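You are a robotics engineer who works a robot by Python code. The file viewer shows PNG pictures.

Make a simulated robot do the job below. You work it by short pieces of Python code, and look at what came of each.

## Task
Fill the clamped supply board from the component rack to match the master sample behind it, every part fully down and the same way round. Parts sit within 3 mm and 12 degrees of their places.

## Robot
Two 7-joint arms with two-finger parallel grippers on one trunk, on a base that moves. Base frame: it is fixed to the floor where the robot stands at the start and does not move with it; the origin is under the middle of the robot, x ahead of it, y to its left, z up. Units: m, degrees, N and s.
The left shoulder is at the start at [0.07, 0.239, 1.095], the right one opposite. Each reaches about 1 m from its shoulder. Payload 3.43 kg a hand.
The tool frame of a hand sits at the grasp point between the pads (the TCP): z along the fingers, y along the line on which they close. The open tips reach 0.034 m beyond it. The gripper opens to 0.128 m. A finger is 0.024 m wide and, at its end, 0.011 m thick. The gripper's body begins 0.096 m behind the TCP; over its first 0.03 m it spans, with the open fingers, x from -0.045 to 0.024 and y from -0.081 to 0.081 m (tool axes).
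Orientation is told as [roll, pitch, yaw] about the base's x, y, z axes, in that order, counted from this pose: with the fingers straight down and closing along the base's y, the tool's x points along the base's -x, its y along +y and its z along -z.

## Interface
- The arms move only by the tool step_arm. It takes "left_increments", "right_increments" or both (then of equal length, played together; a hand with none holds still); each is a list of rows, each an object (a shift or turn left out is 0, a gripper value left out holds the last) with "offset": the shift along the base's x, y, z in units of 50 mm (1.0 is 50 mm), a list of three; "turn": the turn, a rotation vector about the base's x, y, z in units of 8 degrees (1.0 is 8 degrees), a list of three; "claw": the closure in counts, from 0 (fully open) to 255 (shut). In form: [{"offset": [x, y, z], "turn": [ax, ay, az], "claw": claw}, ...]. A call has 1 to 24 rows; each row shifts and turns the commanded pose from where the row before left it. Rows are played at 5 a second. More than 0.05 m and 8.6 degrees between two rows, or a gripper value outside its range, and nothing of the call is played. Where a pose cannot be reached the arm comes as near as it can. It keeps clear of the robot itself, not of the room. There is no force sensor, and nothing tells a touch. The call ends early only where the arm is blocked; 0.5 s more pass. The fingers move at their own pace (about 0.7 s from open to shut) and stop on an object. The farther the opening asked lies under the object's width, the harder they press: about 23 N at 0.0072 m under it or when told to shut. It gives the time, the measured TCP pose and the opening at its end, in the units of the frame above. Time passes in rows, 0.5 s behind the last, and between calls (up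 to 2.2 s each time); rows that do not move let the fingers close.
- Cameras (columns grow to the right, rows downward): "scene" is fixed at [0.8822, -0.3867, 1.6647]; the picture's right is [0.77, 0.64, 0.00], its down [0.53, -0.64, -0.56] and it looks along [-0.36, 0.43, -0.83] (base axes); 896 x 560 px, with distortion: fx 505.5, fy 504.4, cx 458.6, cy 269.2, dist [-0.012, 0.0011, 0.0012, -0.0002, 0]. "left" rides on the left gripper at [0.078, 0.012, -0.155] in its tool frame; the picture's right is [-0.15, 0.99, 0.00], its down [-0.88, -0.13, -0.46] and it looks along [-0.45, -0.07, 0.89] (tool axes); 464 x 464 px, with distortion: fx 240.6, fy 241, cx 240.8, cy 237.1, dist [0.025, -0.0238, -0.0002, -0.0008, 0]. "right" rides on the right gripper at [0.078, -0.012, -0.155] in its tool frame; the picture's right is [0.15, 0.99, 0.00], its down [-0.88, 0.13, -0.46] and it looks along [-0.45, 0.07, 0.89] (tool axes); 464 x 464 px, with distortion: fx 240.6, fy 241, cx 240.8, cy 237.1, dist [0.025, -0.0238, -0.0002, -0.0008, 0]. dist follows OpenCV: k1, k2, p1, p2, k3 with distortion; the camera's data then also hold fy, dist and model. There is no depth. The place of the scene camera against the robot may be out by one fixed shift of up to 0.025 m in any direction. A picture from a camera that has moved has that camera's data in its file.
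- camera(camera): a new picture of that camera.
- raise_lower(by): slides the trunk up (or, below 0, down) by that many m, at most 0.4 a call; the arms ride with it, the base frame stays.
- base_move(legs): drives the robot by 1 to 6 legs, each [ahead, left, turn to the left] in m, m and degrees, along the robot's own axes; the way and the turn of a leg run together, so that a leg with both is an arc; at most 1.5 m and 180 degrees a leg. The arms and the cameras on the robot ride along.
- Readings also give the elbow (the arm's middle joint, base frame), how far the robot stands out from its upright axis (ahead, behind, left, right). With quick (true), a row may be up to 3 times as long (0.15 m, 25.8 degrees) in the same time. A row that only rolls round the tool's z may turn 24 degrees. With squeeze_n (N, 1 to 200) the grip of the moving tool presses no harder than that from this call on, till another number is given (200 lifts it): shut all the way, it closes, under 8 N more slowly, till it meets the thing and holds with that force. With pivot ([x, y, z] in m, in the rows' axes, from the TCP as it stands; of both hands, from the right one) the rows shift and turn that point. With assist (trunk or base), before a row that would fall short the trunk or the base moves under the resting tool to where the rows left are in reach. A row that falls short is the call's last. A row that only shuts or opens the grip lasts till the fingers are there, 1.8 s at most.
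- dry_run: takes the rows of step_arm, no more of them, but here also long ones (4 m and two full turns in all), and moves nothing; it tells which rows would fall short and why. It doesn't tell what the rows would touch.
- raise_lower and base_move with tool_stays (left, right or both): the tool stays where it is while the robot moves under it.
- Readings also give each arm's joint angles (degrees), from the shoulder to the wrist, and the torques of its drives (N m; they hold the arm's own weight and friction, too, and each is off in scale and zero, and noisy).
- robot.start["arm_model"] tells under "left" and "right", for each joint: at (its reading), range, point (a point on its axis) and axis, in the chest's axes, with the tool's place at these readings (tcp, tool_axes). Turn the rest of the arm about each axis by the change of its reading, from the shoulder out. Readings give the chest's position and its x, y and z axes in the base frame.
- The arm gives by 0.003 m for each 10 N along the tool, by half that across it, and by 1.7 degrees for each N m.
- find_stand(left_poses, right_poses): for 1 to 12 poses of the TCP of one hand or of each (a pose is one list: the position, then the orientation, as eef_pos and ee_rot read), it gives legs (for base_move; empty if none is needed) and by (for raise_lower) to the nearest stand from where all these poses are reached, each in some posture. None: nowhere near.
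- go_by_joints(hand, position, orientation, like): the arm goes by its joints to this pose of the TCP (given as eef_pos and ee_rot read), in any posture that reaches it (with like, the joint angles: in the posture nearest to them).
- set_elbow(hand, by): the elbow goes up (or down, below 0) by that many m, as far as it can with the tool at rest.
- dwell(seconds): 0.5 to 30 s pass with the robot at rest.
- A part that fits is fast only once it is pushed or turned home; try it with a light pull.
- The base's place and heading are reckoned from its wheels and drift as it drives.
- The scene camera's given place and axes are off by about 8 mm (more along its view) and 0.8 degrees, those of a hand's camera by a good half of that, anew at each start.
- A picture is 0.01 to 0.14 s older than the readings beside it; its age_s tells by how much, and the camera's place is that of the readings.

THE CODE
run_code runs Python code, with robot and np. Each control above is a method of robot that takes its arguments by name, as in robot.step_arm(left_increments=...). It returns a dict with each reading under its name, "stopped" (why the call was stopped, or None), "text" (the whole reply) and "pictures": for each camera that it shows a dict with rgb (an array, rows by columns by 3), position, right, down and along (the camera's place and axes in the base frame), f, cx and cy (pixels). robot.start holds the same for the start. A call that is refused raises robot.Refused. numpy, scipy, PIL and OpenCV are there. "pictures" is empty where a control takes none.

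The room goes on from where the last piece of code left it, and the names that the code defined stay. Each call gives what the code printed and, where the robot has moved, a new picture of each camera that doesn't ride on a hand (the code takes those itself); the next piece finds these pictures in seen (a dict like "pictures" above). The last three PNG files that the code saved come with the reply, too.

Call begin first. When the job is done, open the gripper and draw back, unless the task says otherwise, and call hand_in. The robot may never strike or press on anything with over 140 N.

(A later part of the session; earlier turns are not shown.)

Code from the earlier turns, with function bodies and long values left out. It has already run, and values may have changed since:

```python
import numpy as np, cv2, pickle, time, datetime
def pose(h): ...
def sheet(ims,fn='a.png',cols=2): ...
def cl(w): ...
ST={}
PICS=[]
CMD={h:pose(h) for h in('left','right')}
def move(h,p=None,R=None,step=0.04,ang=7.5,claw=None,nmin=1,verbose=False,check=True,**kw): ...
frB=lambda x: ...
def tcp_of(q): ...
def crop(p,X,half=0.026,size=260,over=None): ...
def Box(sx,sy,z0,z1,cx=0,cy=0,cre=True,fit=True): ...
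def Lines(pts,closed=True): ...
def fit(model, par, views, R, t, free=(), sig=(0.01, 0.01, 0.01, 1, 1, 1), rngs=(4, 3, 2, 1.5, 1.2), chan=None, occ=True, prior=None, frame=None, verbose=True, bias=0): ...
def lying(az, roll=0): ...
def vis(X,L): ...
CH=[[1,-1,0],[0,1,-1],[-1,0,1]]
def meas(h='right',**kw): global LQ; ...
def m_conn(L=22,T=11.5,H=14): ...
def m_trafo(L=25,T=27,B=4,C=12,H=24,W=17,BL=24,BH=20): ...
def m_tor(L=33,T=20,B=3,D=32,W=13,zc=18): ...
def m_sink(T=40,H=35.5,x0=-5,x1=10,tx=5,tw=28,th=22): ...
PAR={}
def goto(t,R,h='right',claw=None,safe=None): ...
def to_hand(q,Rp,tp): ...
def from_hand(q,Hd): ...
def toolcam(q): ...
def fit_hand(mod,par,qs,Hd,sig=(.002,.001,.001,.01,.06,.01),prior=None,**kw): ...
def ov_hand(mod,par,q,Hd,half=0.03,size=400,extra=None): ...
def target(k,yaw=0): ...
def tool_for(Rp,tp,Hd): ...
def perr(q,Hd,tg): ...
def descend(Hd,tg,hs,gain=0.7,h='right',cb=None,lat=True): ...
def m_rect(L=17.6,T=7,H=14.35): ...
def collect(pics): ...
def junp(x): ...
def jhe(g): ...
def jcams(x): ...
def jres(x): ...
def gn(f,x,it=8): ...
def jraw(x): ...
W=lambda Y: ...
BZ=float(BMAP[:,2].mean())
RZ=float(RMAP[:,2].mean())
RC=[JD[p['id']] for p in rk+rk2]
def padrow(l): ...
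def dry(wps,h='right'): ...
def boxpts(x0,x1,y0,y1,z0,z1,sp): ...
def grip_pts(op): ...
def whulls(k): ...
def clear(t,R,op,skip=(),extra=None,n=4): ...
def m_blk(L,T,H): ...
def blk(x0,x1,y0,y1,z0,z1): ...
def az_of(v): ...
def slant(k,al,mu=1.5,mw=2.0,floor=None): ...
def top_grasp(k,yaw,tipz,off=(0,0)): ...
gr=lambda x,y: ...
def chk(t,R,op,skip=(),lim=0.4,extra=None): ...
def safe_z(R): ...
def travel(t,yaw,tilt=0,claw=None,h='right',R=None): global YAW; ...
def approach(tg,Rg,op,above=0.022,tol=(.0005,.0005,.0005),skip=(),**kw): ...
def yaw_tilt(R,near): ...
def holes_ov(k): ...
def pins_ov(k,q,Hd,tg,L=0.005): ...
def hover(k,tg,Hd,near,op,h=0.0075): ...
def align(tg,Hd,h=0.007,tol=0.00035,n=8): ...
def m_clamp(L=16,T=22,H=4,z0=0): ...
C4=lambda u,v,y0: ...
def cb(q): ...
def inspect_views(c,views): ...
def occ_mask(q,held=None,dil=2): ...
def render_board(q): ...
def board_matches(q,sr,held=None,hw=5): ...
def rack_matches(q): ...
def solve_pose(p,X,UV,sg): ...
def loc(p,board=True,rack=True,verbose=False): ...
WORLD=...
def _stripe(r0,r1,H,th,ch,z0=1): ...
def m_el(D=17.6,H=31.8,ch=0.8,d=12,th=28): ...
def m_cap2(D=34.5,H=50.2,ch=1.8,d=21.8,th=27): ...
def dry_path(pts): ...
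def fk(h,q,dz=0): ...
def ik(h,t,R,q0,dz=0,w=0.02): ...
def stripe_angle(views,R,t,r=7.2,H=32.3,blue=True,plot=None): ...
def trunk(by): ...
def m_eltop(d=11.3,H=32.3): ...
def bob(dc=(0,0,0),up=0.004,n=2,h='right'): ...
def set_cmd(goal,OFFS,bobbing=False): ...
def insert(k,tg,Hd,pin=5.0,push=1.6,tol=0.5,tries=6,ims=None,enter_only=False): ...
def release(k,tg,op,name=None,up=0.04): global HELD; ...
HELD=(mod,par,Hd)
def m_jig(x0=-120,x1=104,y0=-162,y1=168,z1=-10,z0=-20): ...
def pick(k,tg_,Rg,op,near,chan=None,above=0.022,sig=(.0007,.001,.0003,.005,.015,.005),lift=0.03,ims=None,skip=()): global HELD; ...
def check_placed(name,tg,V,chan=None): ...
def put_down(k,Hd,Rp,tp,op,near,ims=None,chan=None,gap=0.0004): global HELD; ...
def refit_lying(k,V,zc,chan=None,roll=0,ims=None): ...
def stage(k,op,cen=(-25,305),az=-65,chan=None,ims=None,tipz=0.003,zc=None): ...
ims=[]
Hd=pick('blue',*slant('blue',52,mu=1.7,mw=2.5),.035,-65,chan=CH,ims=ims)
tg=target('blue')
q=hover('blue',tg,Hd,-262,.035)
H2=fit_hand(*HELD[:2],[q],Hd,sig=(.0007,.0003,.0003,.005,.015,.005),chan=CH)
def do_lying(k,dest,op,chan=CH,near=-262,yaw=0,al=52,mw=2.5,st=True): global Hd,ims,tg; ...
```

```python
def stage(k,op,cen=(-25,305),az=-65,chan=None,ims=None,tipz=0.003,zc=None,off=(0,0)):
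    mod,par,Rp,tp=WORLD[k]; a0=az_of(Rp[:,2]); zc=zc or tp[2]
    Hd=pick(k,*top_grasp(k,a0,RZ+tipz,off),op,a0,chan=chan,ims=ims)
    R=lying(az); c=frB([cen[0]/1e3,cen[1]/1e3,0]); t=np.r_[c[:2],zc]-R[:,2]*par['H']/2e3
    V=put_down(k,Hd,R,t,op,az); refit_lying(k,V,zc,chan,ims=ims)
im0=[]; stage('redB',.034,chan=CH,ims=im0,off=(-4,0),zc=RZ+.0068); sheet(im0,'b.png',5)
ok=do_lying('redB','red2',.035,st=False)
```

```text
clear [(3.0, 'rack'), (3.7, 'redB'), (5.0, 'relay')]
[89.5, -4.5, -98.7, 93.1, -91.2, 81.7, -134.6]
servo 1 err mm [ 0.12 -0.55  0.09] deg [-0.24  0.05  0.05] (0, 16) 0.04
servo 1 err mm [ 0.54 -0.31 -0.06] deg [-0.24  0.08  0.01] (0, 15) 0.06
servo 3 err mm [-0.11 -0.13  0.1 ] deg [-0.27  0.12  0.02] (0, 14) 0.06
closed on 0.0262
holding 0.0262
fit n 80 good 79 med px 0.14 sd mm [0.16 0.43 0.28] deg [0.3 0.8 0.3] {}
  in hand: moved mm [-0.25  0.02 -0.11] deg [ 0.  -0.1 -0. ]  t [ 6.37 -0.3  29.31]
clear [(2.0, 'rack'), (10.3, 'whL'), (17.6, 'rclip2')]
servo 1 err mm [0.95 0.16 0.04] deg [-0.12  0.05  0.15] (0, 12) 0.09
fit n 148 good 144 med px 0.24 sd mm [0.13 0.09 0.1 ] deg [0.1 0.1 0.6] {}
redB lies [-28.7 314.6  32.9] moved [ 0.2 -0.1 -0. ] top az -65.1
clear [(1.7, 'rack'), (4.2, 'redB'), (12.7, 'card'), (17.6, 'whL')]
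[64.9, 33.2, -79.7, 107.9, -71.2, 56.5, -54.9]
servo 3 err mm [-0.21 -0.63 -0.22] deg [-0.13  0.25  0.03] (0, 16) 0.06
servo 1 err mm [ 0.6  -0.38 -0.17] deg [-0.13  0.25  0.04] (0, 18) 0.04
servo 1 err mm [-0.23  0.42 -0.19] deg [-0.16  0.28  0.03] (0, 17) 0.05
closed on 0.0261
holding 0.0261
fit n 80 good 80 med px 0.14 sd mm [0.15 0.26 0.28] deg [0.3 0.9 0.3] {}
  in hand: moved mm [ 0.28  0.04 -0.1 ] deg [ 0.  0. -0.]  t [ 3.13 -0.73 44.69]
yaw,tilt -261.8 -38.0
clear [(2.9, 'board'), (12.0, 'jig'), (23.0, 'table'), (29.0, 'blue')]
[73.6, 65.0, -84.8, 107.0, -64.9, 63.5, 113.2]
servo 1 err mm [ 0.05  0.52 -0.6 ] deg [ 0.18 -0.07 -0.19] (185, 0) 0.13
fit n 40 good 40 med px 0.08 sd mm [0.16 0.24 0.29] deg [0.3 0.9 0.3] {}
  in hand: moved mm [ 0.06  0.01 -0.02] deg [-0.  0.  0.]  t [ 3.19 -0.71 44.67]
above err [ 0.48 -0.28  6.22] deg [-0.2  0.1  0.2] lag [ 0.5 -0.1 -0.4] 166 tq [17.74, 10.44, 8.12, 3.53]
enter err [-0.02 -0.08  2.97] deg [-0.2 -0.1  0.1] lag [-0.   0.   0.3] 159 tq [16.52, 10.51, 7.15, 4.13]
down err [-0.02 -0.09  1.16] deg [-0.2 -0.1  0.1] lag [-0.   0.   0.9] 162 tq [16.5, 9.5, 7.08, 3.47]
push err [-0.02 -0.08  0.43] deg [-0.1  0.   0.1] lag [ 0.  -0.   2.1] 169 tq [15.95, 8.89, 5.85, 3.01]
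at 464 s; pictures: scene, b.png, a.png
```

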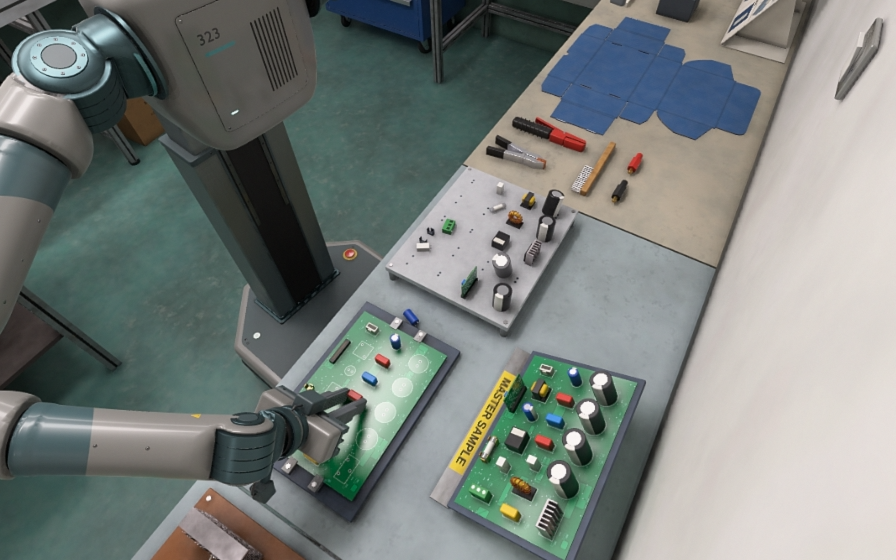

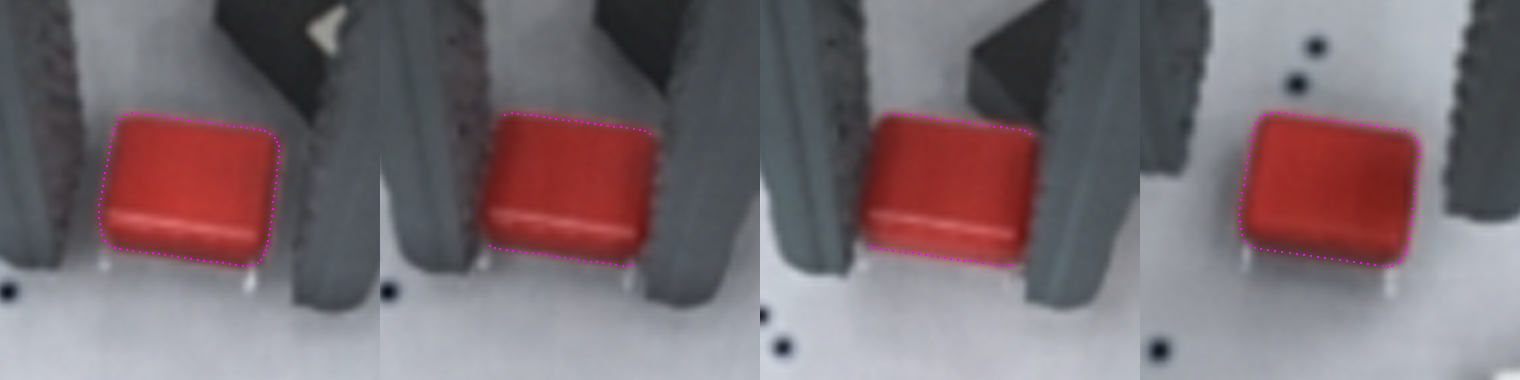

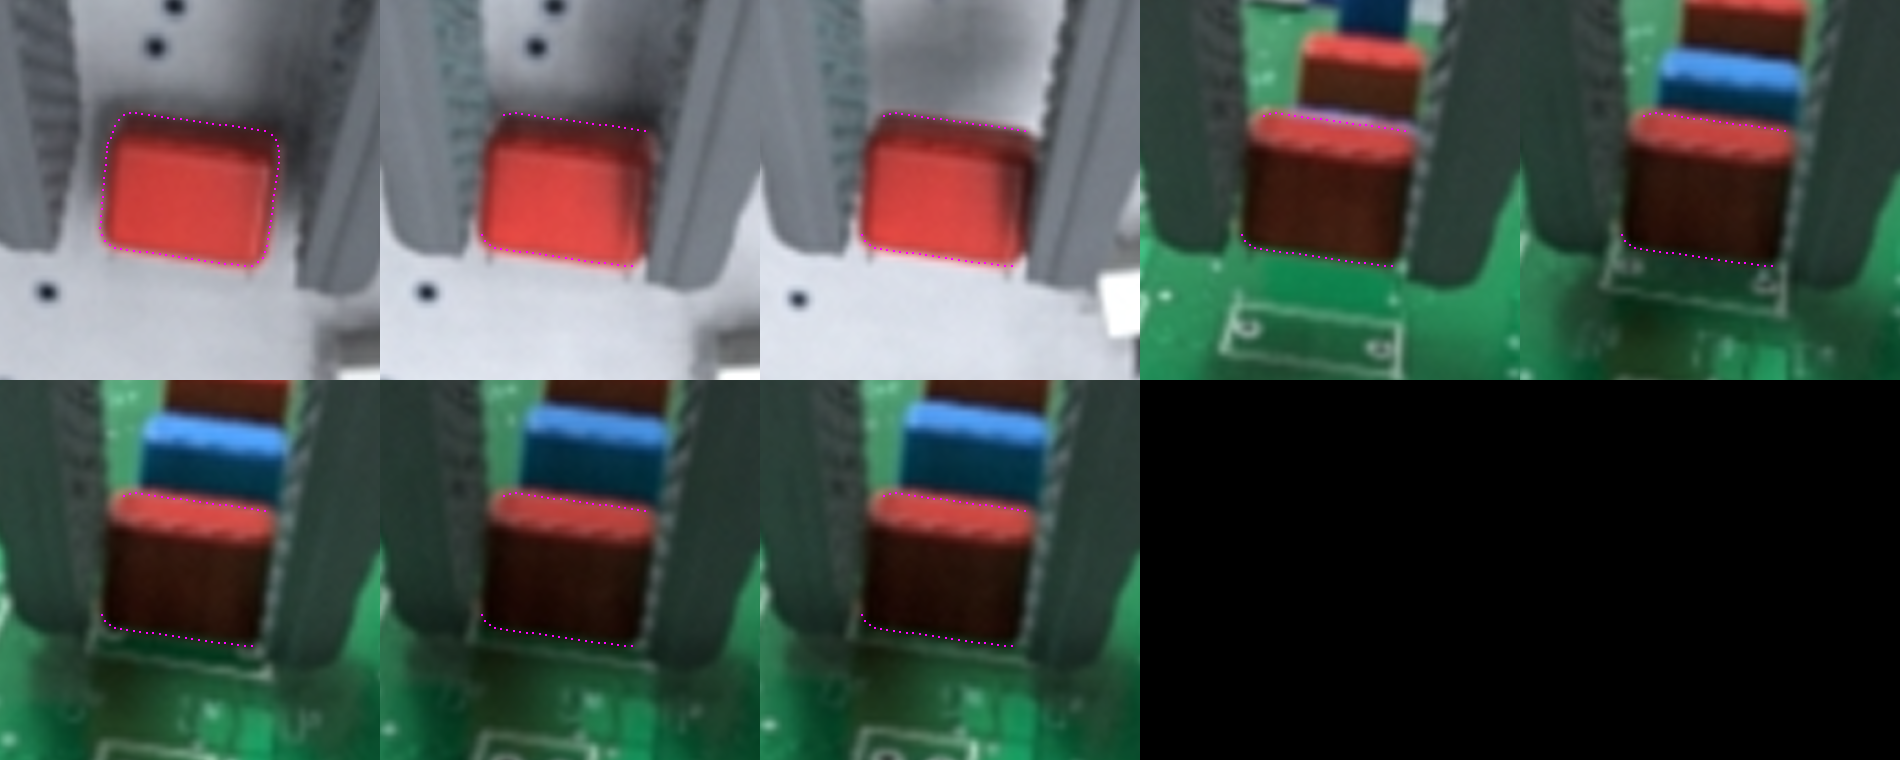

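```python
release('red2',tg,.035)
def m_term(L=30.3,T=13.8,H=19.4,w=5.5,z0=4,z1=10): return [Box(L,T,0,H)]+[Lines([(x-w/2,-T/2-.1,z0),(x+w/2,-T/2-.1,z0),(x+w/2,-T/2-.1,z1),(x-w/2,-T/2-.1,z1)]) for x in(-10,0,10)]
R,t=WORLD['term'][2:]; R,t,pa=fit(m_term,dict(L=30.3,T=13.8,H=19.4,w=5.5,z0=4,z1=10),vis(t,RC),R,t,free=('L','T','H','w','z0','z1'),sig=(.003,.003,.0003,1e-3,1e-3,.1),rngs=(2,1.5,1.2,1)); print(t[2]-RZ)
PAR['term']=(m_term,pa); WORLD['term']=(m_term,pa,R,t)
im0=[]; stage('term',.039,ims=im0,off=(-2,0),cen=(-24,307)); sheet(im0,'b.png',5)
ok=do_lying('term','term',.039,chan=None,st=False)
```

```text
fit n 2118 good 1903 med px 0.14 sd mm [0.03 0.03 0.08] deg [0.1 0.1 0.1] {'L': 30.45, 'T': 13.74, 'H': 19.45, 'w': 5.86, 'z0': 3.65, 'z1': 10.49}
0.007175601594593517
clear [(3.0, 'rack'), (4.3, 'term'), (11.6, 'rclip1'), (21.6, 'whL')]
[86.7, -2.8, -95.9, 105.9, -94.9, 85.2, 89.3]
servo 3 err mm [ 0.15  1.05 -0.5 ] deg [ 0.47  0.03 -0.06] (0, 16) 0.04
servo 2 err mm [ 0.09 -0.16  0.03] deg [-0.17  0.04 -0.08] (0, 16) 0.05
servo 2 err mm [ 0.39 -0.07  0.4 ] deg [-0.17  0.01 -0.08] (0, 16) 0.05
closed on 0.03
holding 0.03
fit n 256 good 247 med px 0.14 sd mm [0.13 0.07 0.27] deg [0.3 0.4 0.2] {}
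  in hand: moved mm [ 0.07 -0.46  0.12] deg [-0.1  0.6  0.1]  t [ 7.87 -0.11 29.39]
clear [(2.4, 'rack'), (10.2, 'whL'), (16.6, 'rclip2')]
servo 3 err mm [-0.53  0.78  0.69] deg [-0.06  0.01 -0.09] (0, 12) 0.07
fit n 332 good 328 med px 0.20 sd mm [0.06 0.06 0.1 ] deg [0.1 0.1 0.3] {}
term lies [-26.5 315.7  33.2] moved [-0.1  0.2 -0. ] top az -64.8
clear [(1.7, 'rack'), (4.3, 'term'), (9.3, 'card'), (17.4, 'whL')]
[65.2, 32.8, -80.6, 107.2, -71.0, 56.2, -55.7]
servo 1 err mm [0.51 0.19 0.28] deg [-0.07 -0.33  0.16] (0, 18) 0.05
servo 1 err mm [-0.63  0.2   0.4 ] deg [ 0.2  -0.02 -0.08] (0, 18) 0.04
servo 3 err mm [-0.05 -0.37 -0.28] deg [ 0.28  0.05 -0.18] (0, 18) 0.05
closed on 0.0301
holding 0.0301
fit n 252 good 248 med px 0.09 sd mm [0.13 0.08 0.27] deg [0.3 0.4 0.2] {}
  in hand: moved mm [-0.32  0.55  0.02] deg [-0.  -0.   0.1]  t [ 2.13 -0.1  44.18]
yaw,tilt -262.1 -38.3
clear [(1.7, 'board'), (5.2, 'cl4'), (10.5, 'cl4b'), (10.8, 'jig')]
[76.9, 77.3, -92.4, 103.4, -56.9, 66.8, 95.0]
servo 1 err mm [0.65 0.35 0.42] deg [ 0.07  0.04 -0.07] (38, 0) 0.12
fit n 126 good 123 med px 0.13 sd mm [0.16 0.11 0.29] deg [0.3 0.5 0.2] {}
  in hand: moved mm [-0.07  0.05  0.09] deg [-0.  -0.4  0. ]  t [ 2.06 -0.05 44.27]
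above err [ 0.02 -0.47  6.62] deg [-0.1 -0.1  0.1] lag [ 0.  -0.3 -0.1] 30 tq [13.94, 9.85, 7.62, 2.7]
enter err [ 0.34 -0.33  1.74] deg [-0.   0.   0.1] lag [ 0.5 -0.2 -1. ] 31 tq [14.96, 9.28, 7.95, 1.5]
down err [ 0.11 -0.37  0.32] deg [ 0.1 -0.1  0.2] lag [ 0.2 -0.4 -0. ] 32 tq [13.31, 10.17, 7.5, 0.92]
push err [ 0.04 -0.51  0.47] deg [0.1 0.1 0.1] lag [ 0.2 -0.5  2. ] 32 tq [12.97, 9.96, 7.0, 0.78]
at 521 s; pictures: scene, b.png, a.png
```

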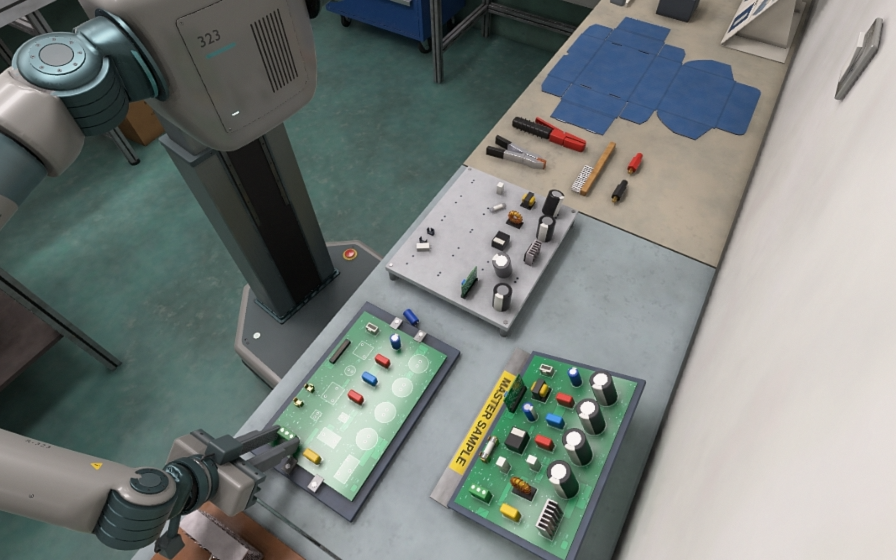

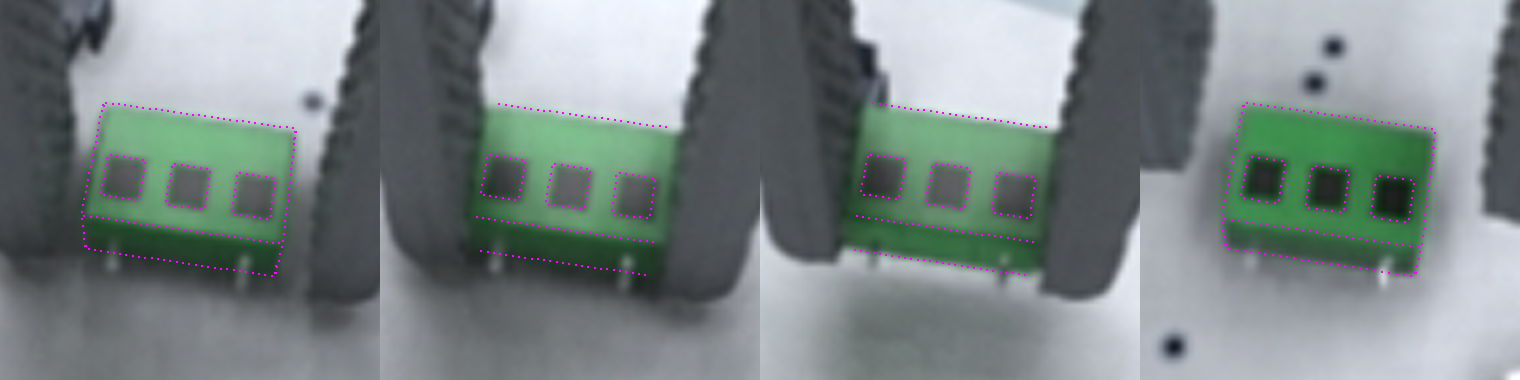

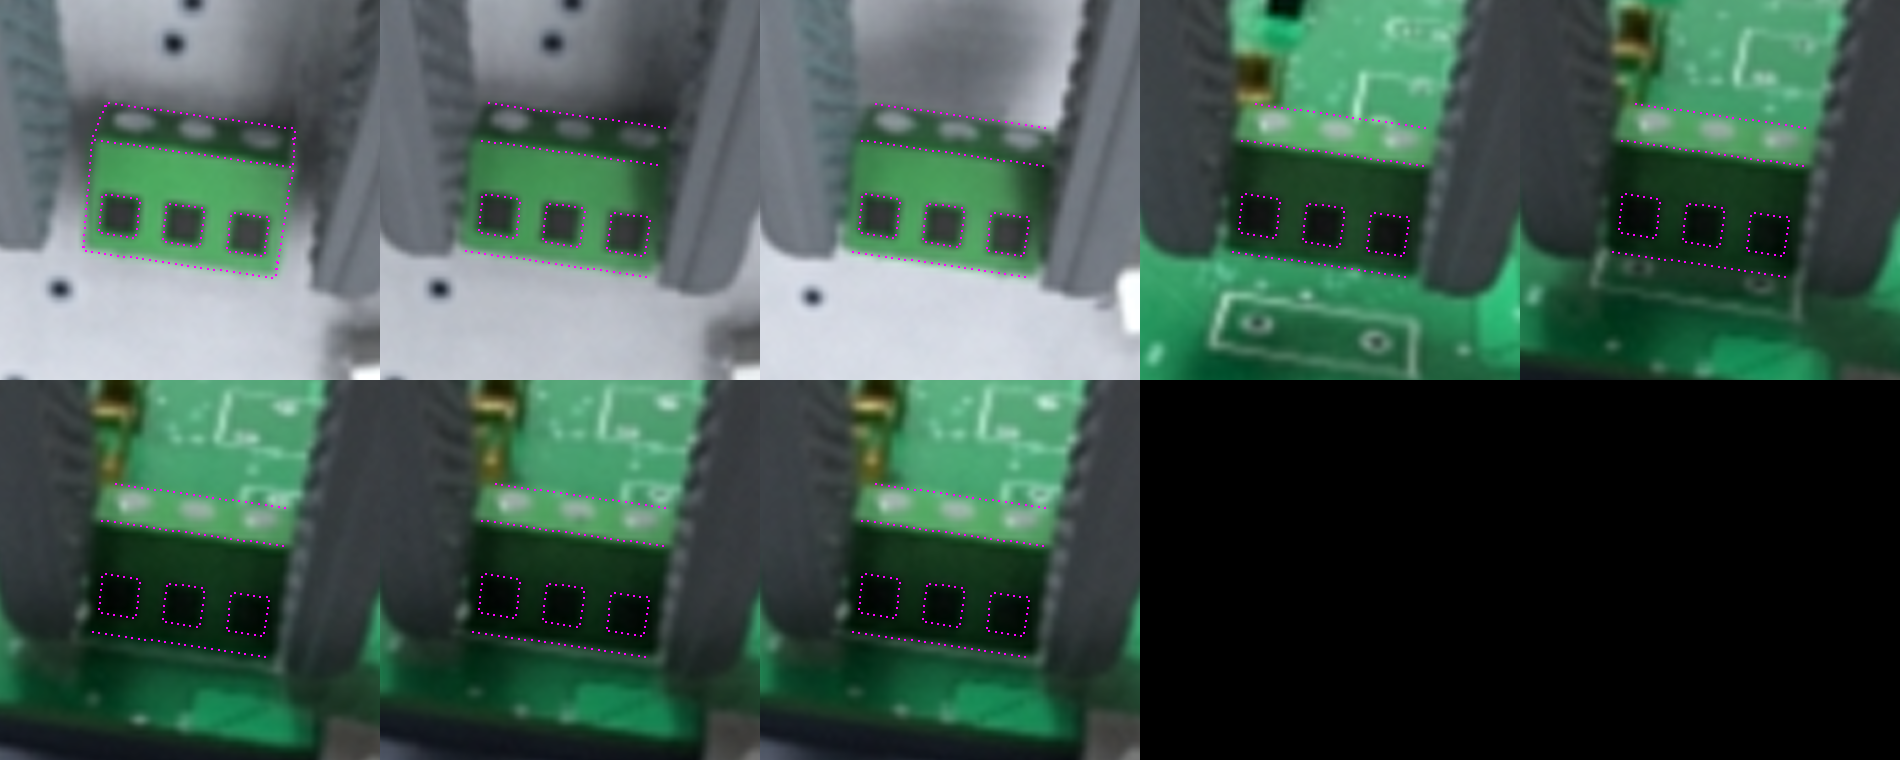

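```python
release('term',tg,.039)
a0=az_of(WORLD['whL'][2][:,2]); WORLD['whL']=(*PAR['wh'],WORLD['whL'][2],np.r_[WORLD['whL'][3][:2],RZ+.0058])
for yaw in(a0+90,a0-90):
  for off in(-8,-5,0,5,8): print(round(yaw),off,clear(*top_grasp('whL',yaw,RZ+.0075,(off,0)),.034))
print()
Rb,tb=WORLD['elB'][2:]; a0=az_of(Rb[:,2])
for yaw in(a0+90,a0-90):
  for off in(-5,0,5): print(round(yaw),off,clear(*top_grasp('elB',yaw,BZ-.0078,(off,0)),.040))
```

```text
-48 -8 [(4.1, 'whL'), (4.8, 'rclip2'), (7.5, 'rack'), (7.9, 'rclip1')]
-48 -5 [(4.1, 'whL'), (4.8, 'rclip2'), (7.5, 'rack'), (10.4, 'rclip1')]
-48 0 [(4.1, 'whL'), (5.5, 'rclip2'), (7.5, 'rack'), (13.8, 'rclip1')]
-48 5 [(4.1, 'whL'), (7.5, 'rack'), (9.6, 'rclip2'), (17.2, 'rclip1')]
-48 8 [(4.1, 'whL'), (7.5, 'rack'), (12.0, 'rclip2'), (19.7, 'rclip1')]
-228 -8 [(4.1, 'whL'), (7.5, 'rack'), (12.0, 'rclip2'), (19.7, 'rclip1')]
-228 -5 [(4.1, 'whL'), (7.5, 'rack'), (9.6, 'rclip2'), (17.2, 'rclip1')]
-228 0 [(4.1, 'whL'), (5.5, 'rclip2'), (7.5, 'rack'), (13.8, 'rclip1')]
-228 5 [(4.1, 'whL'), (4.8, 'rclip2'), (7.5, 'rack'), (10.4, 'rclip1')]
-228 8 [(4.1, 'whL'), (4.8, 'rclip2'), (7.5, 'rack'), (7.9, 'rclip1')]

-104 -5 [(1.3, 'jig'), (3.8, 'elB'), (6.6, 'cl1'), (11.1, 'cl1b')]
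-104 0 [(1.3, 'jig'), (3.8, 'elB'), (6.2, 'cl1'), (11.3, 'cl1b')]
-104 5 [(1.3, 'jig'), (3.8, 'elB'), (6.4, 'cl1'), (10.9, 'cl2')]
-284 -5 [(1.3, 'jig'), (3.8, 'elB'), (6.4, 'cl1'), (10.9, 'cl2')]
-284 0 [(1.3, 'jig'), (3.8, 'elB'), (6.2, 'cl1'), (11.3, 'cl1b')]
-284 5 [(1.3, 'jig'), (3.8, 'elB'), (6.6, 'cl1'), (11.1, 'cl1b')]
at 523 s; pictures: scene
```

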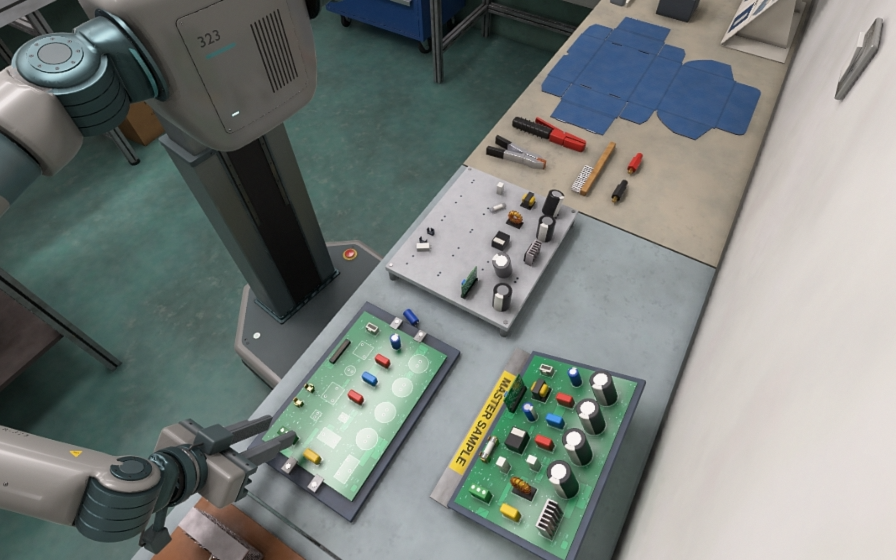

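```python
im0=[]; k='whL'; a0=az_of(WORLD[k][2][:,2])
Hd=pick(k,*top_grasp(k,a0+90,RZ+.0077,(3,0)),.035,-48,ims=im0)
R=lying(-65); c=frB([-.025,.305,0]); t=np.r_[c[:2],RZ+.0058]-R[:,2]*.0128
V=put_down(k,Hd,R,t,.035,25); refit_lying(k,V,RZ+.0058,ims=im0); sheet(im0,'a.png',5)
```

```text
clear [(4.6, 'whL'), (7.7, 'rack'), (8.2, 'rclip2'), (16.0, 'rclip1')]
[91.0, 6.1, -100.9, 118.1, -94.4, 80.1, -19.9]
servo 3 err mm [-1.01 -0.35 -0.48] deg [ 0.16 -0.27 -0.2 ] (0, 13) 0.05
servo 1 err mm [ 0.36  0.24 -0.07] deg [ 0.22 -0.17 -0.19] (0, 12) 0.04
servo 1 err mm [ 0.32  0.32 -0.26] deg [ 0.23 -0.19 -0.15] (0, 11) 0.05
closed on 0.0249
holding 0.0249
fit n 110 good 104 med px 0.26 sd mm [0.15 1.   0.29] deg [0.3 0.6 0.3] {}
  in hand: moved mm [-0.15  0.01  0.09] deg [-0.1 -0.3  0.1]  t [ 2.82 12.84 35.96]
clear [(7.6, 'rack')]
servo 1 err mm [ 0.34 -0.41  0.41] deg [-0.31  0.1  -0.01] (27, 11) 0.06
fit n 174 good 147 med px 0.08 sd mm [0.1  0.08 0.1 ] deg [0.1 0.1 0.4] {}
whL lies [-29.6 317.6  31.9] moved [-0.6 -0.4 -0. ] top az -64.7
at 549 s; pictures: scene, a.png
```

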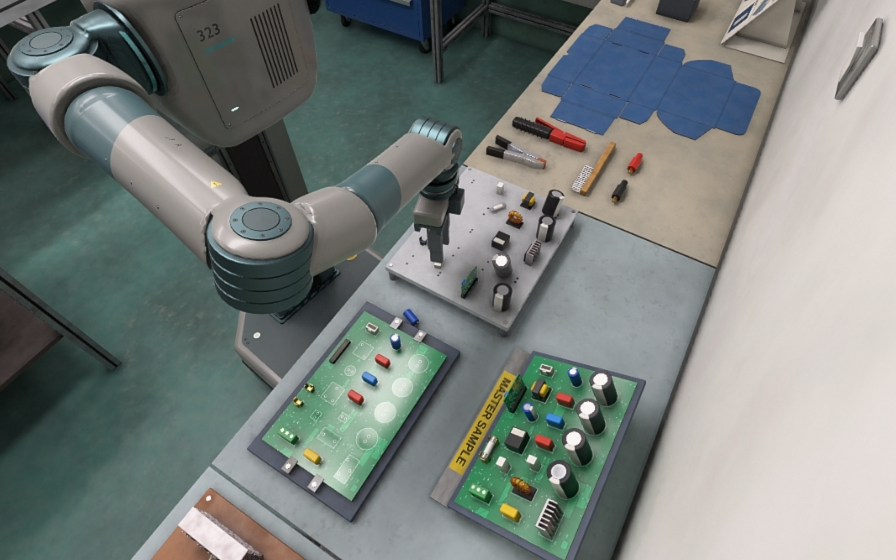

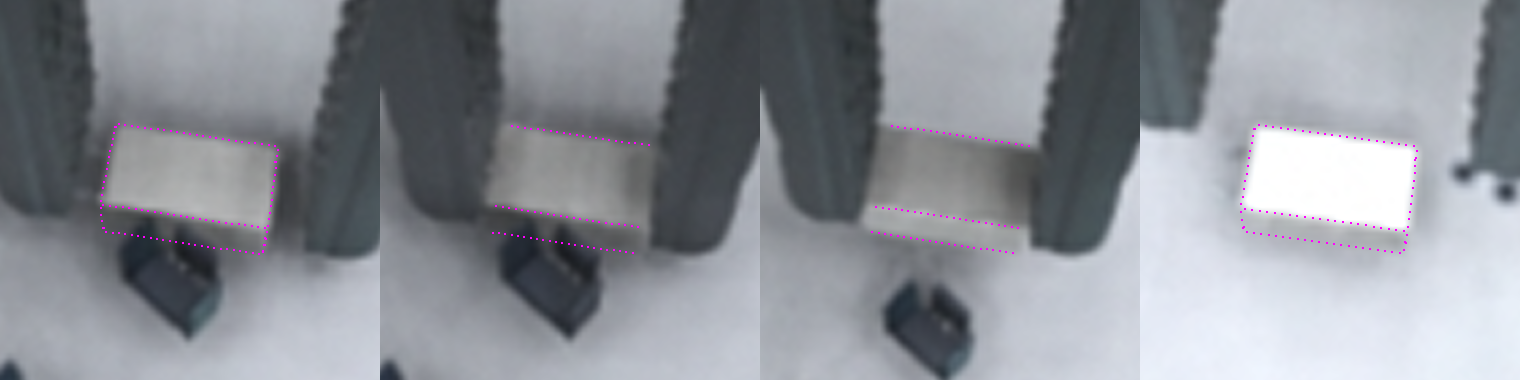

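```python
ok=do_lying('whL','wh1',.023,chan=None,st=False,mw=3.5)
```

```text
clear [(1.7, 'rack'), (4.6, 'whL'), (16.8, 'card'), (24.0, 'rclip2')]
[66.9, 32.8, -83.4, 107.6, -70.0, 54.2, -56.2]
servo 1 err mm [ 0.07  0.17 -0.06] deg [ 0.21 -0.02 -0.08] (0, 16) 0.05
servo 0 err mm [ 0.42 -0.12 -0.77] deg [ 0.24 -0.06 -0.08] (0, 17) 0.05
servo 1 err mm [ 0.14 -0.31 -0.43] deg [ 0.24 -0.08 -0.05] (0, 18) 0.05
closed on 0.013
holding 0.013
fit n 48 good 45 med px 0.18 sd mm [0.19 1.   0.29] deg [0.3 0.6 0.3] {}
  in hand: moved mm [0.1  0.   0.11] deg [ 0.  -0.4 -0. ]  t [ 2.35 -0.44 45.8 ]
yaw,tilt -262.2 -37.8
clear [(3.4, 'board'), (12.5, 'jig'), (22.2, 'term'), (23.5, 'table')]
[77.5, 67.2, -91.6, 103.1, -61.0, 63.3, 105.5]
servo 2 err mm [-0.    0.05 -0.76] deg [0.02 0.23 0.29] (100, 0) 0.12
fit n 24 good 23 med px 0.14 sd mm [0.22 0.3  0.29] deg [0.3 0.7 0.3] {}
  in hand: moved mm [-0.19  0.    0.  ] deg [ 0.  -0.6  0. ]  t [ 2.16 -0.44 45.81]
above err [0.44 0.02 7.03] deg [-0.  -0.2 -0.3] lag [0.1 0.1 0.2] 87 tq [17.56, 9.11, 7.86, 2.21]
enter err [-0.15  0.01  2.07] deg [ 0.  -0.2 -0.3] lag [-0.4 -0.1 -0.7] 87 tq [17.41, 9.25, 7.31, 2.16]
down err [-0.11  0.04  0.13] deg [-0.  -0.3 -0.3] lag [-0.4  0.  -0.2] 85 tq [16.99, 10.13, 7.13, 3.57]
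push err [-0.12  0.06  0.  ] deg [-0.  -0.3 -0.4] lag [-0.5  0.   1.6] 81 tq [15.51, 8.62, 6.47, 2.47]
at 582 s; pictures: scene, a.png
```

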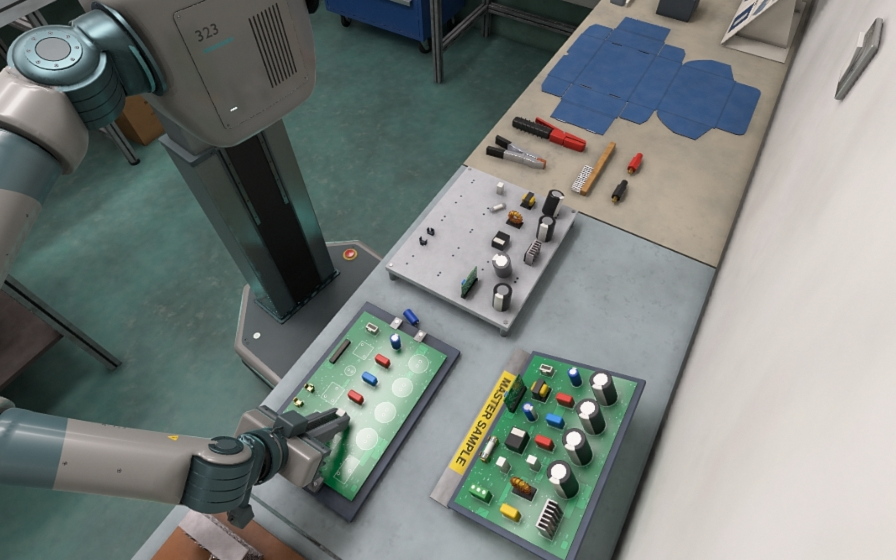

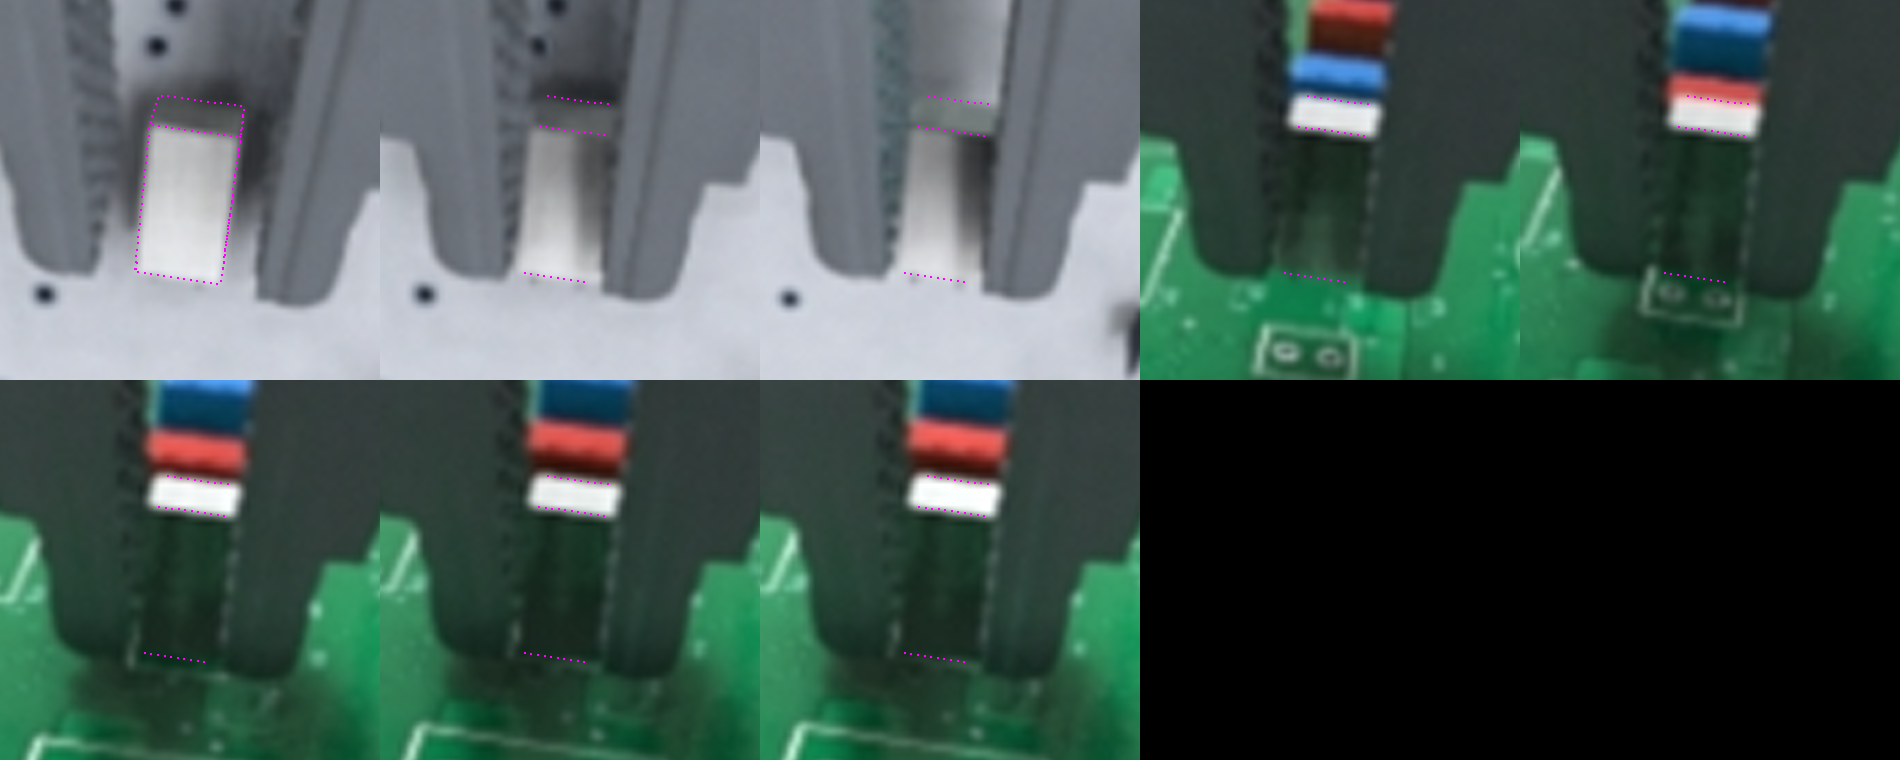

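```python
release('wh1',tg,.023)
k='elB'; mod,par,Rb,tb=WORLD[k]; a0=az_of(Rb[:,2]); WORLD[k]=(mod,par,lying(a0,165),tb)
im0=[]; Hd=pick(k,*top_grasp(k,a0+90,BZ-.0075,(0,0)),.041,-104,ims=im0,lift=0.04); sheet(im0,'a.png',5)
```

```text
clear [(1.6, 'jig'), (4.3, 'elB'), (6.0, 'cl1'), (10.8, 'cl1b')]
[90.7, 24.7, -101.8, 119.4, -95.1, 79.6, 18.5]
servo 3 err mm [-0.42 -0.38 -0.04] deg [0.12 0.15 0.42] (17, 4) 0.09
servo 1 err mm [0.33 0.35 0.7 ] deg [ 0.22 -0.01 -0.12] (12, 4) 0.09
right at [ 0.4821 -0.0549  0.8281] [   0.2   -0.2 -103.9] err mm [-7.8 -2.9  1.8] deg [-0.24  0.05  0.53] open 0.0409
servo 4 err mm [-0.77  0.61  0.15] deg [ 0.2   0.07 -0.1 ] (12, 4) 0.08
closed on 0.0311
holding 0.0311
fit n 136 good 128 med px 0.27 sd mm [0.15 1.   0.29] deg [0.3 0.8 0.2] {}
  in hand: moved mm [0.5  0.   0.09] deg [-0.1  0.1  0.2]  t [ 0.99 15.81 36.91]
at 602 s; pictures: scene, a.png
```

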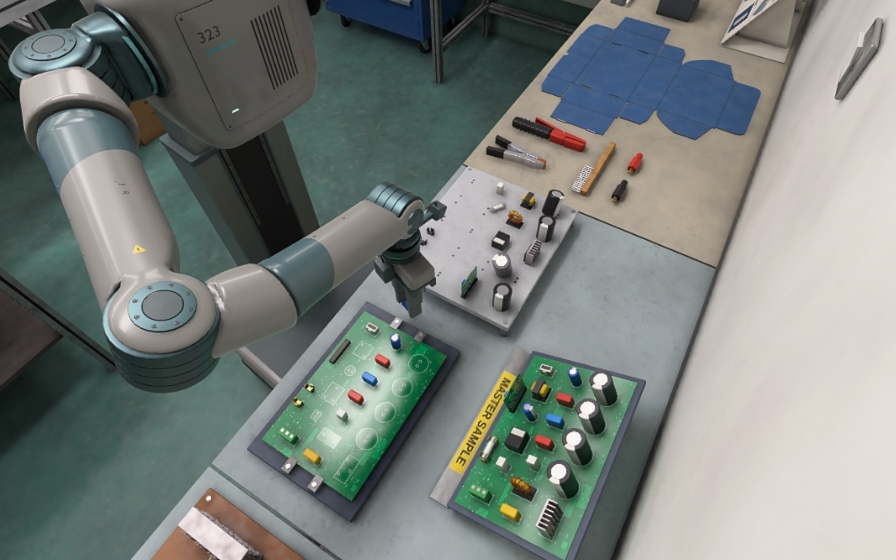

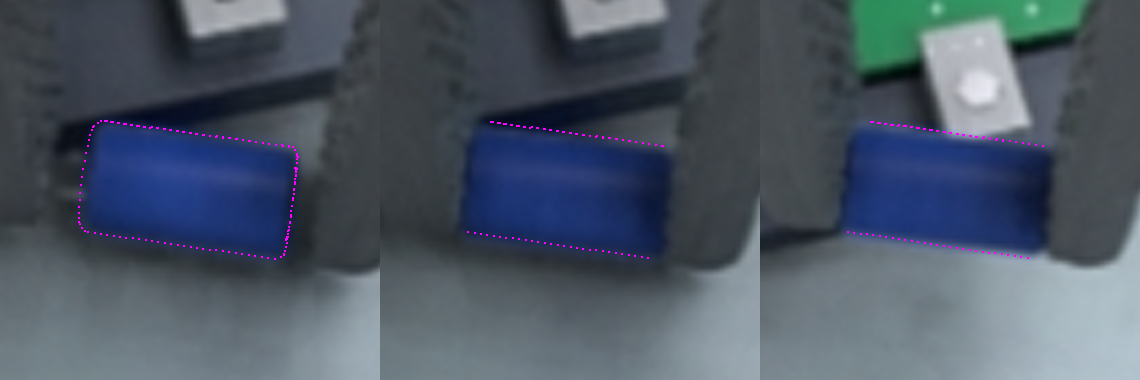

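```python
L=[p for p in PICS if 'loc' in p]
for p in L[-200:-14:12]+L[-14:]:
    t=tcp_of(p['loc'])[0]; print(p['id'],t.round(4),'true-cmd',((t-p['cmd'][0])*1e3).round(1),'read-true',((p['tcp'][0]-t)*1e3).round(1))
print(ST['chest position'],ST['robot x, y, heading'])
```

```text
207 [0.4922 0.0277 0.868 ] true-cmd [ 2.1 -5.1  0.6] read-true [-0.5  0.4 -0.1]
219 [0.4602 0.0603 0.8977] true-cmd [ 0.8 -3.4  0.7] read-true [-0.1  0.  -0.3]
231 [ 0.5214 -0.2264  0.8554] true-cmd [ 1.  -5.1  0.4] read-true [0.2 1.1 0.2]
243 [0.391  0.2492 0.8667] true-cmd [ 1.9 -3.6 -0.4] read-true [0.1 0.7 0.7]
255 [0.4639 0.0608 0.8963] true-cmd [ 1.4 -3.9 -0.1] read-true [-0.8  0.1  0.7]
267 [ 0.5163 -0.1875  0.8555] true-cmd [-2.  -5.3  1.3] read-true [ 0.9 -0.1 -0.8]
279 [ 0.5158 -0.1887  0.8377] true-cmd [-1.3 -4.5  1.1] read-true [ 0.5  0.5 -1. ]
291 [0.4573 0.0639 0.8753] true-cmd [-2.4 -0.6  1. ] read-true [ 0.2 -0.6  0.1]
303 [0.4711 0.0371 0.8615] true-cmd [-2.6 -2.9  1.4] read-true [ 0.4 -0.8 -1.1]
315 [ 0.527  -0.2673  0.8403] true-cmd [-3.3 -2.6  0.9] read-true [1.3 1.1 0.2]
327 [0.419  0.1456 0.8628] true-cmd [-2.8 -2.2  0.7] read-true [0.3 0.7 0. ]
339 [0.4734 0.038  0.88  ] true-cmd [-5.  -3.6  2.1] read-true [-0.4 -0.1  0.9]
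351 [ 0.4856 -0.3844  0.8459] true-cmd [-4.8 -2.1  1.8] read-true [-0.2 -0.2  0.2]
363 [0.4122 0.0676 0.871 ] true-cmd [-4.2 -1.6 -0. ] read-true [-0.4  0.3 -0.4]
375 [0.4677 0.0381 0.8828] true-cmd [-3.4 -0.7  0.5] read-true [-1.3 -0.1  0.2]
387 [ 0.5317 -0.3067  0.8462] true-cmd [-4.6 -3.6  0.8] read-true [ 0.4 -0.6  0.5]
393 [ 0.5318 -0.3052  0.8377] true-cmd [-5.2 -3.   2.2] read-true [-0.4 -0.2  0.2]
394 [ 0.4793 -0.0582  0.8522] true-cmd [-3.9 -4.1  1.6] read-true [-0.8  0.4 -0.7]
395 [ 0.4824 -0.053   0.848 ] true-cmd [-4.7 -2.9  1. ] read-true [-0.9  0.5  0.1]
396 [ 0.483  -0.0532  0.8484] true-cmd [-4.9 -1.9  0.8] read-true [-0.1  0.2  0.1]
397 [ 0.4836 -0.0538  0.8486] true-cmd [-4.4 -1.8  0.9] read-true [ 0.3 -0.4  0.3]
398 [ 0.4817 -0.0538  0.8307] true-cmd [-6.4 -1.8  1. ] read-true [-0.8 -0.5  0.1]
399 [ 0.4829 -0.0545  0.8289] true-cmd [-6.7 -2.1  0.3] read-true [-0.6 -0.1  0.3]
400 [ 0.4829 -0.0545  0.8289] true-cmd [-6.7 -2.1  0.3] read-true [-0.6 -0.1  0.3]
401 [ 0.4831 -0.0544  0.8273] true-cmd [-6.8 -2.4  1. ] read-true [-1.  -0.5  0.8]
402 [ 0.4839 -0.0537  0.8263] true-cmd [-6.1 -1.8  0.5] read-true [ 0.6  0.9 -0. ]
403 [ 0.4839 -0.0547  0.8264] true-cmd [-5.5 -2.4  0.4] read-true [-0.1  0.5  0.2]
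404 [ 0.484  -0.0548  0.8265] true-cmd [-4.9 -2.9  0.3] read-true [-0.2  0.5  0.1]
405 [ 0.4832 -0.0545  0.8262] true-cmd [-5.7 -2.7  0. ] read-true [0.5 0.9 0.7]
406 [ 0.4834 -0.0543  0.8664] true-cmd [-5.5 -2.5  0.2] read-true [-0.8  0.2  0.7]
[0.0042, 0.0017, 1.2472] [0.0008, 0.0029, 0.1]
at 602 s; pictures: none, as the robot has not moved
```

```python
_travel=travel
def travel(t,yaw,tilt=0,claw=None,h='right',R=None):
    _travel(t,yaw,tilt,claw,h,R); CMD[h]=(pose(h)[0],CMD[h][1])
R=lying(-65,165); c=frB([-.025,.308,0]); t=np.r_[c[:2],RZ+.0087]-R[:,2]*.016
V=put_down(k,Hd,R,t,.041,25); refit_lying(k,V,RZ+.0087,roll=165,ims=im0); sheet(im0,'a.png',5)
mod,par,Rp,tp=WORLD['elB']
for al in(55,62):
    tg_,Rg=slant('elB',al,mu=1.7,mw=7); print(clear(tg_,Rg,.028)); Hs_=(Rg.T@Rp,Rg.T@(tp-tg_))
    tt,Rt=tool_for(*target('el2',0),Hs_); y,ti=yaw_tilt(Rt,-70); print(y,ti,clear(tt,Rt,.027),dry_path([([tt[0],tt[1],.945],y,0),([tt[0],tt[1],.945],y,ti),(tt,y,ti)]))
    print(ik('right',tt,Rt,[80,35,-110,120,-100,100,-40]))
```

```text
clear [(11.5, 'rack'), (29.0, 'rclip2')]
servo 1 err mm [ 1.41  0.21 -0.15] deg [-0.21 -0.32  0.16] (25, 12) 0.07
fit n 264 good 177 med px 0.27 sd mm [0.16 0.1  0.1 ] deg [0.1 0.1 0.5] {}
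elB lies [-29.8 324.1  34.8] moved [ 1.3  0.8 -0. ] top az -62.6
[(1.7, 'rack'), (5.2, 'elB'), (11.2, 'card'), (23.0, 'rclip2')]
-66.97255217000063 -35.00215232812107 [(4.9, 'socket'), (6.2, 'blue'), (7.0, 'board'), (16.1, 'jig')] every row is in reach
(array([  87.2,   18.1, -125.9,  121.3, -115.2,   95.8,   -2.4]), 0.0, 19.2, array([ 0.49, -0.35,  1.21]))
[(1.7, 'rack'), (5.2, 'elB'), (9.8, 'card'), (23.0, 'rclip2')]
-66.97255217000063 -28.002152328121085 [(4.8, 'socket'), (5.5, 'blue'), (7.0, 'board'), (16.1, 'jig')] every row is in reach
(array([  85.9,   24.3, -121.2,  122.8, -116.6,   92.9,   -7.7]), 0.0, 21.2, array([ 0.47, -0.39,  1.2 ]))
at 613 s; pictures: scene, a.png
```

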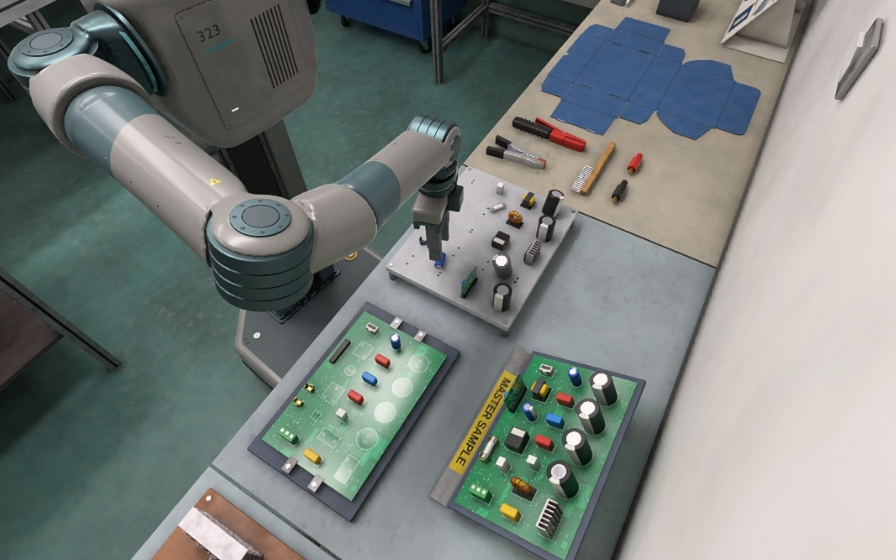

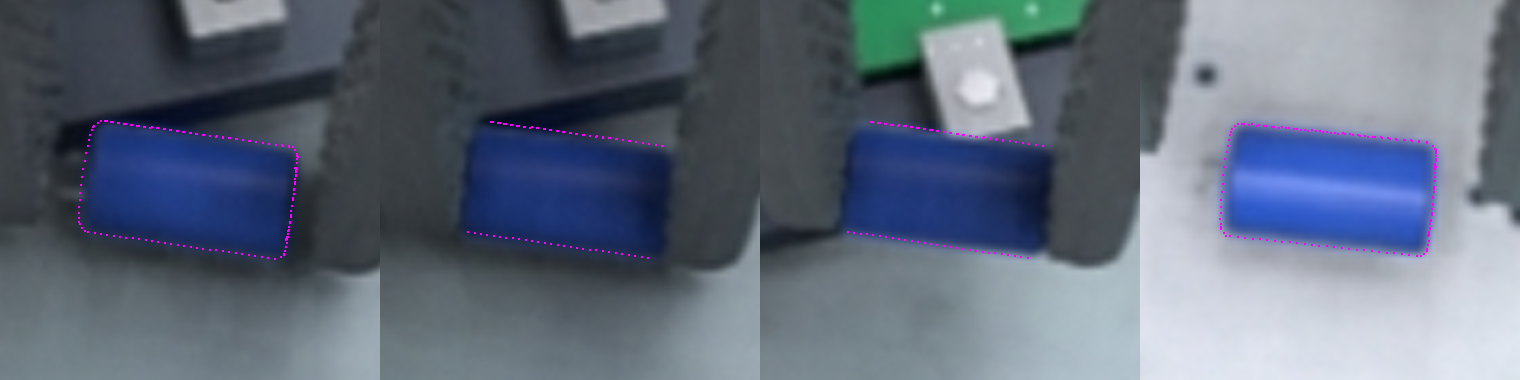

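```python
tg_,Rg=slant('elB',55,mu=1.7,mw=8); y,ti=yaw_tilt(Rg,-65)
travel(tg_,y,ti,claw=cl(.03),R=Rg); move('right',tg_+[0,0,.03]); q=meas()[0]; ims=[]
refit_lying('elB',[V[-1],q],RZ+.0087,roll=165,ims=ims); print(stripe_angle([q],*WORLD['elB'][2:]))
Hd=pick('elB',*slant('elB',55,mu=1.7,mw=8),.029,-65,ims=ims,above=.025,sig=(.0007,.001,.0003,.002,.01,.002))
mod,par=HELD[:2]; tg=target('el2',0); tt,Rt=tool_for(*tg,Hd); y,ti=yaw_tilt(Rt,-70)
travel(tt,y,ti,R=Rt); print(ST['right_joint angles']); move('right',tt+[0,0,0.04]); q3,t,R=meas(rack=False)
Ht=fit_hand(m_eltop,dict(d=11.3,H=32.3),[q3],Hd,sig=(.001,.001,.0001,1e-4,1e-4,1e-4),occ=False,rngs=(1.5,1.2,1))
print([np.round(stripe_angle([q3],*from_hand(q3,h_),blue=b_),1) for h_ in(Hd,Ht) for b_ in(False,True)])
ims+=[ov_hand(mod,par,q3,Hd,size=380),crop(q3,from_hand(q3,Hd)[1]+[0,0,.03],.013,380)]; sheet(ims,'a.png',3)
```

```text
fit n 272 good 259 med px 0.32 sd mm [0.11 0.09 0.09] deg [0.1 0.1 0.4] {}
elB lies [-29.6 324.1  34.8] moved [ 0.1  0.  -0. ] top az -63.2
(np.float64(-22.672805786132812), np.float32(60.365112))
clear [(1.7, 'rack'), (5.7, 'elB'), (11.1, 'card'), (22.8, 'rclip2')]
[65.5, 32.4, -82.1, 104.8, -65.6, 55.1, -61.7]
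servo 2 err mm [-0.61 -0.69  0.5 ] deg [ 0.12 -0.08  0.03] (0, 16) 0.05
servo 1 err mm [ 0.66  0.55 -0.33] deg [ 0.15 -0.06  0.03] (0, 17) 0.06
servo 2 err mm [-0.21 -0.35 -0.3 ] deg [ 0.13 -0.09  0.02] (0, 17) 0.04
closed on 0.0168
holding 0.0168
fit n 146 good 137 med px 0.24 sd mm [0.16 0.15 0.28] deg [0.1 0.4 0.1] {}
  in hand: moved mm [0.08 0.17 0.27] deg [ 0.  -0.8 -0. ]  t [ 6.55 -0.14 47.61]
[96.0, 21.6, -117.4, 128.8, -104.5, 101.1, -4.7]
fit n 24 good 24 med px 0.24 sd mm [0.16 0.23 0.1 ] deg [0. 0. 0.] {}
  in hand: moved mm [-0.07 -0.02 -0.  ] deg [-0. -0.  0.]  t [ 6.48 -0.16 47.61]
[array([-19.2,  60.1]), array([-21.6,  64.2]), array([-18.4,  60.7]), array([-20.8,  64.5])]
at 635 s; pictures: scene, a.png
```

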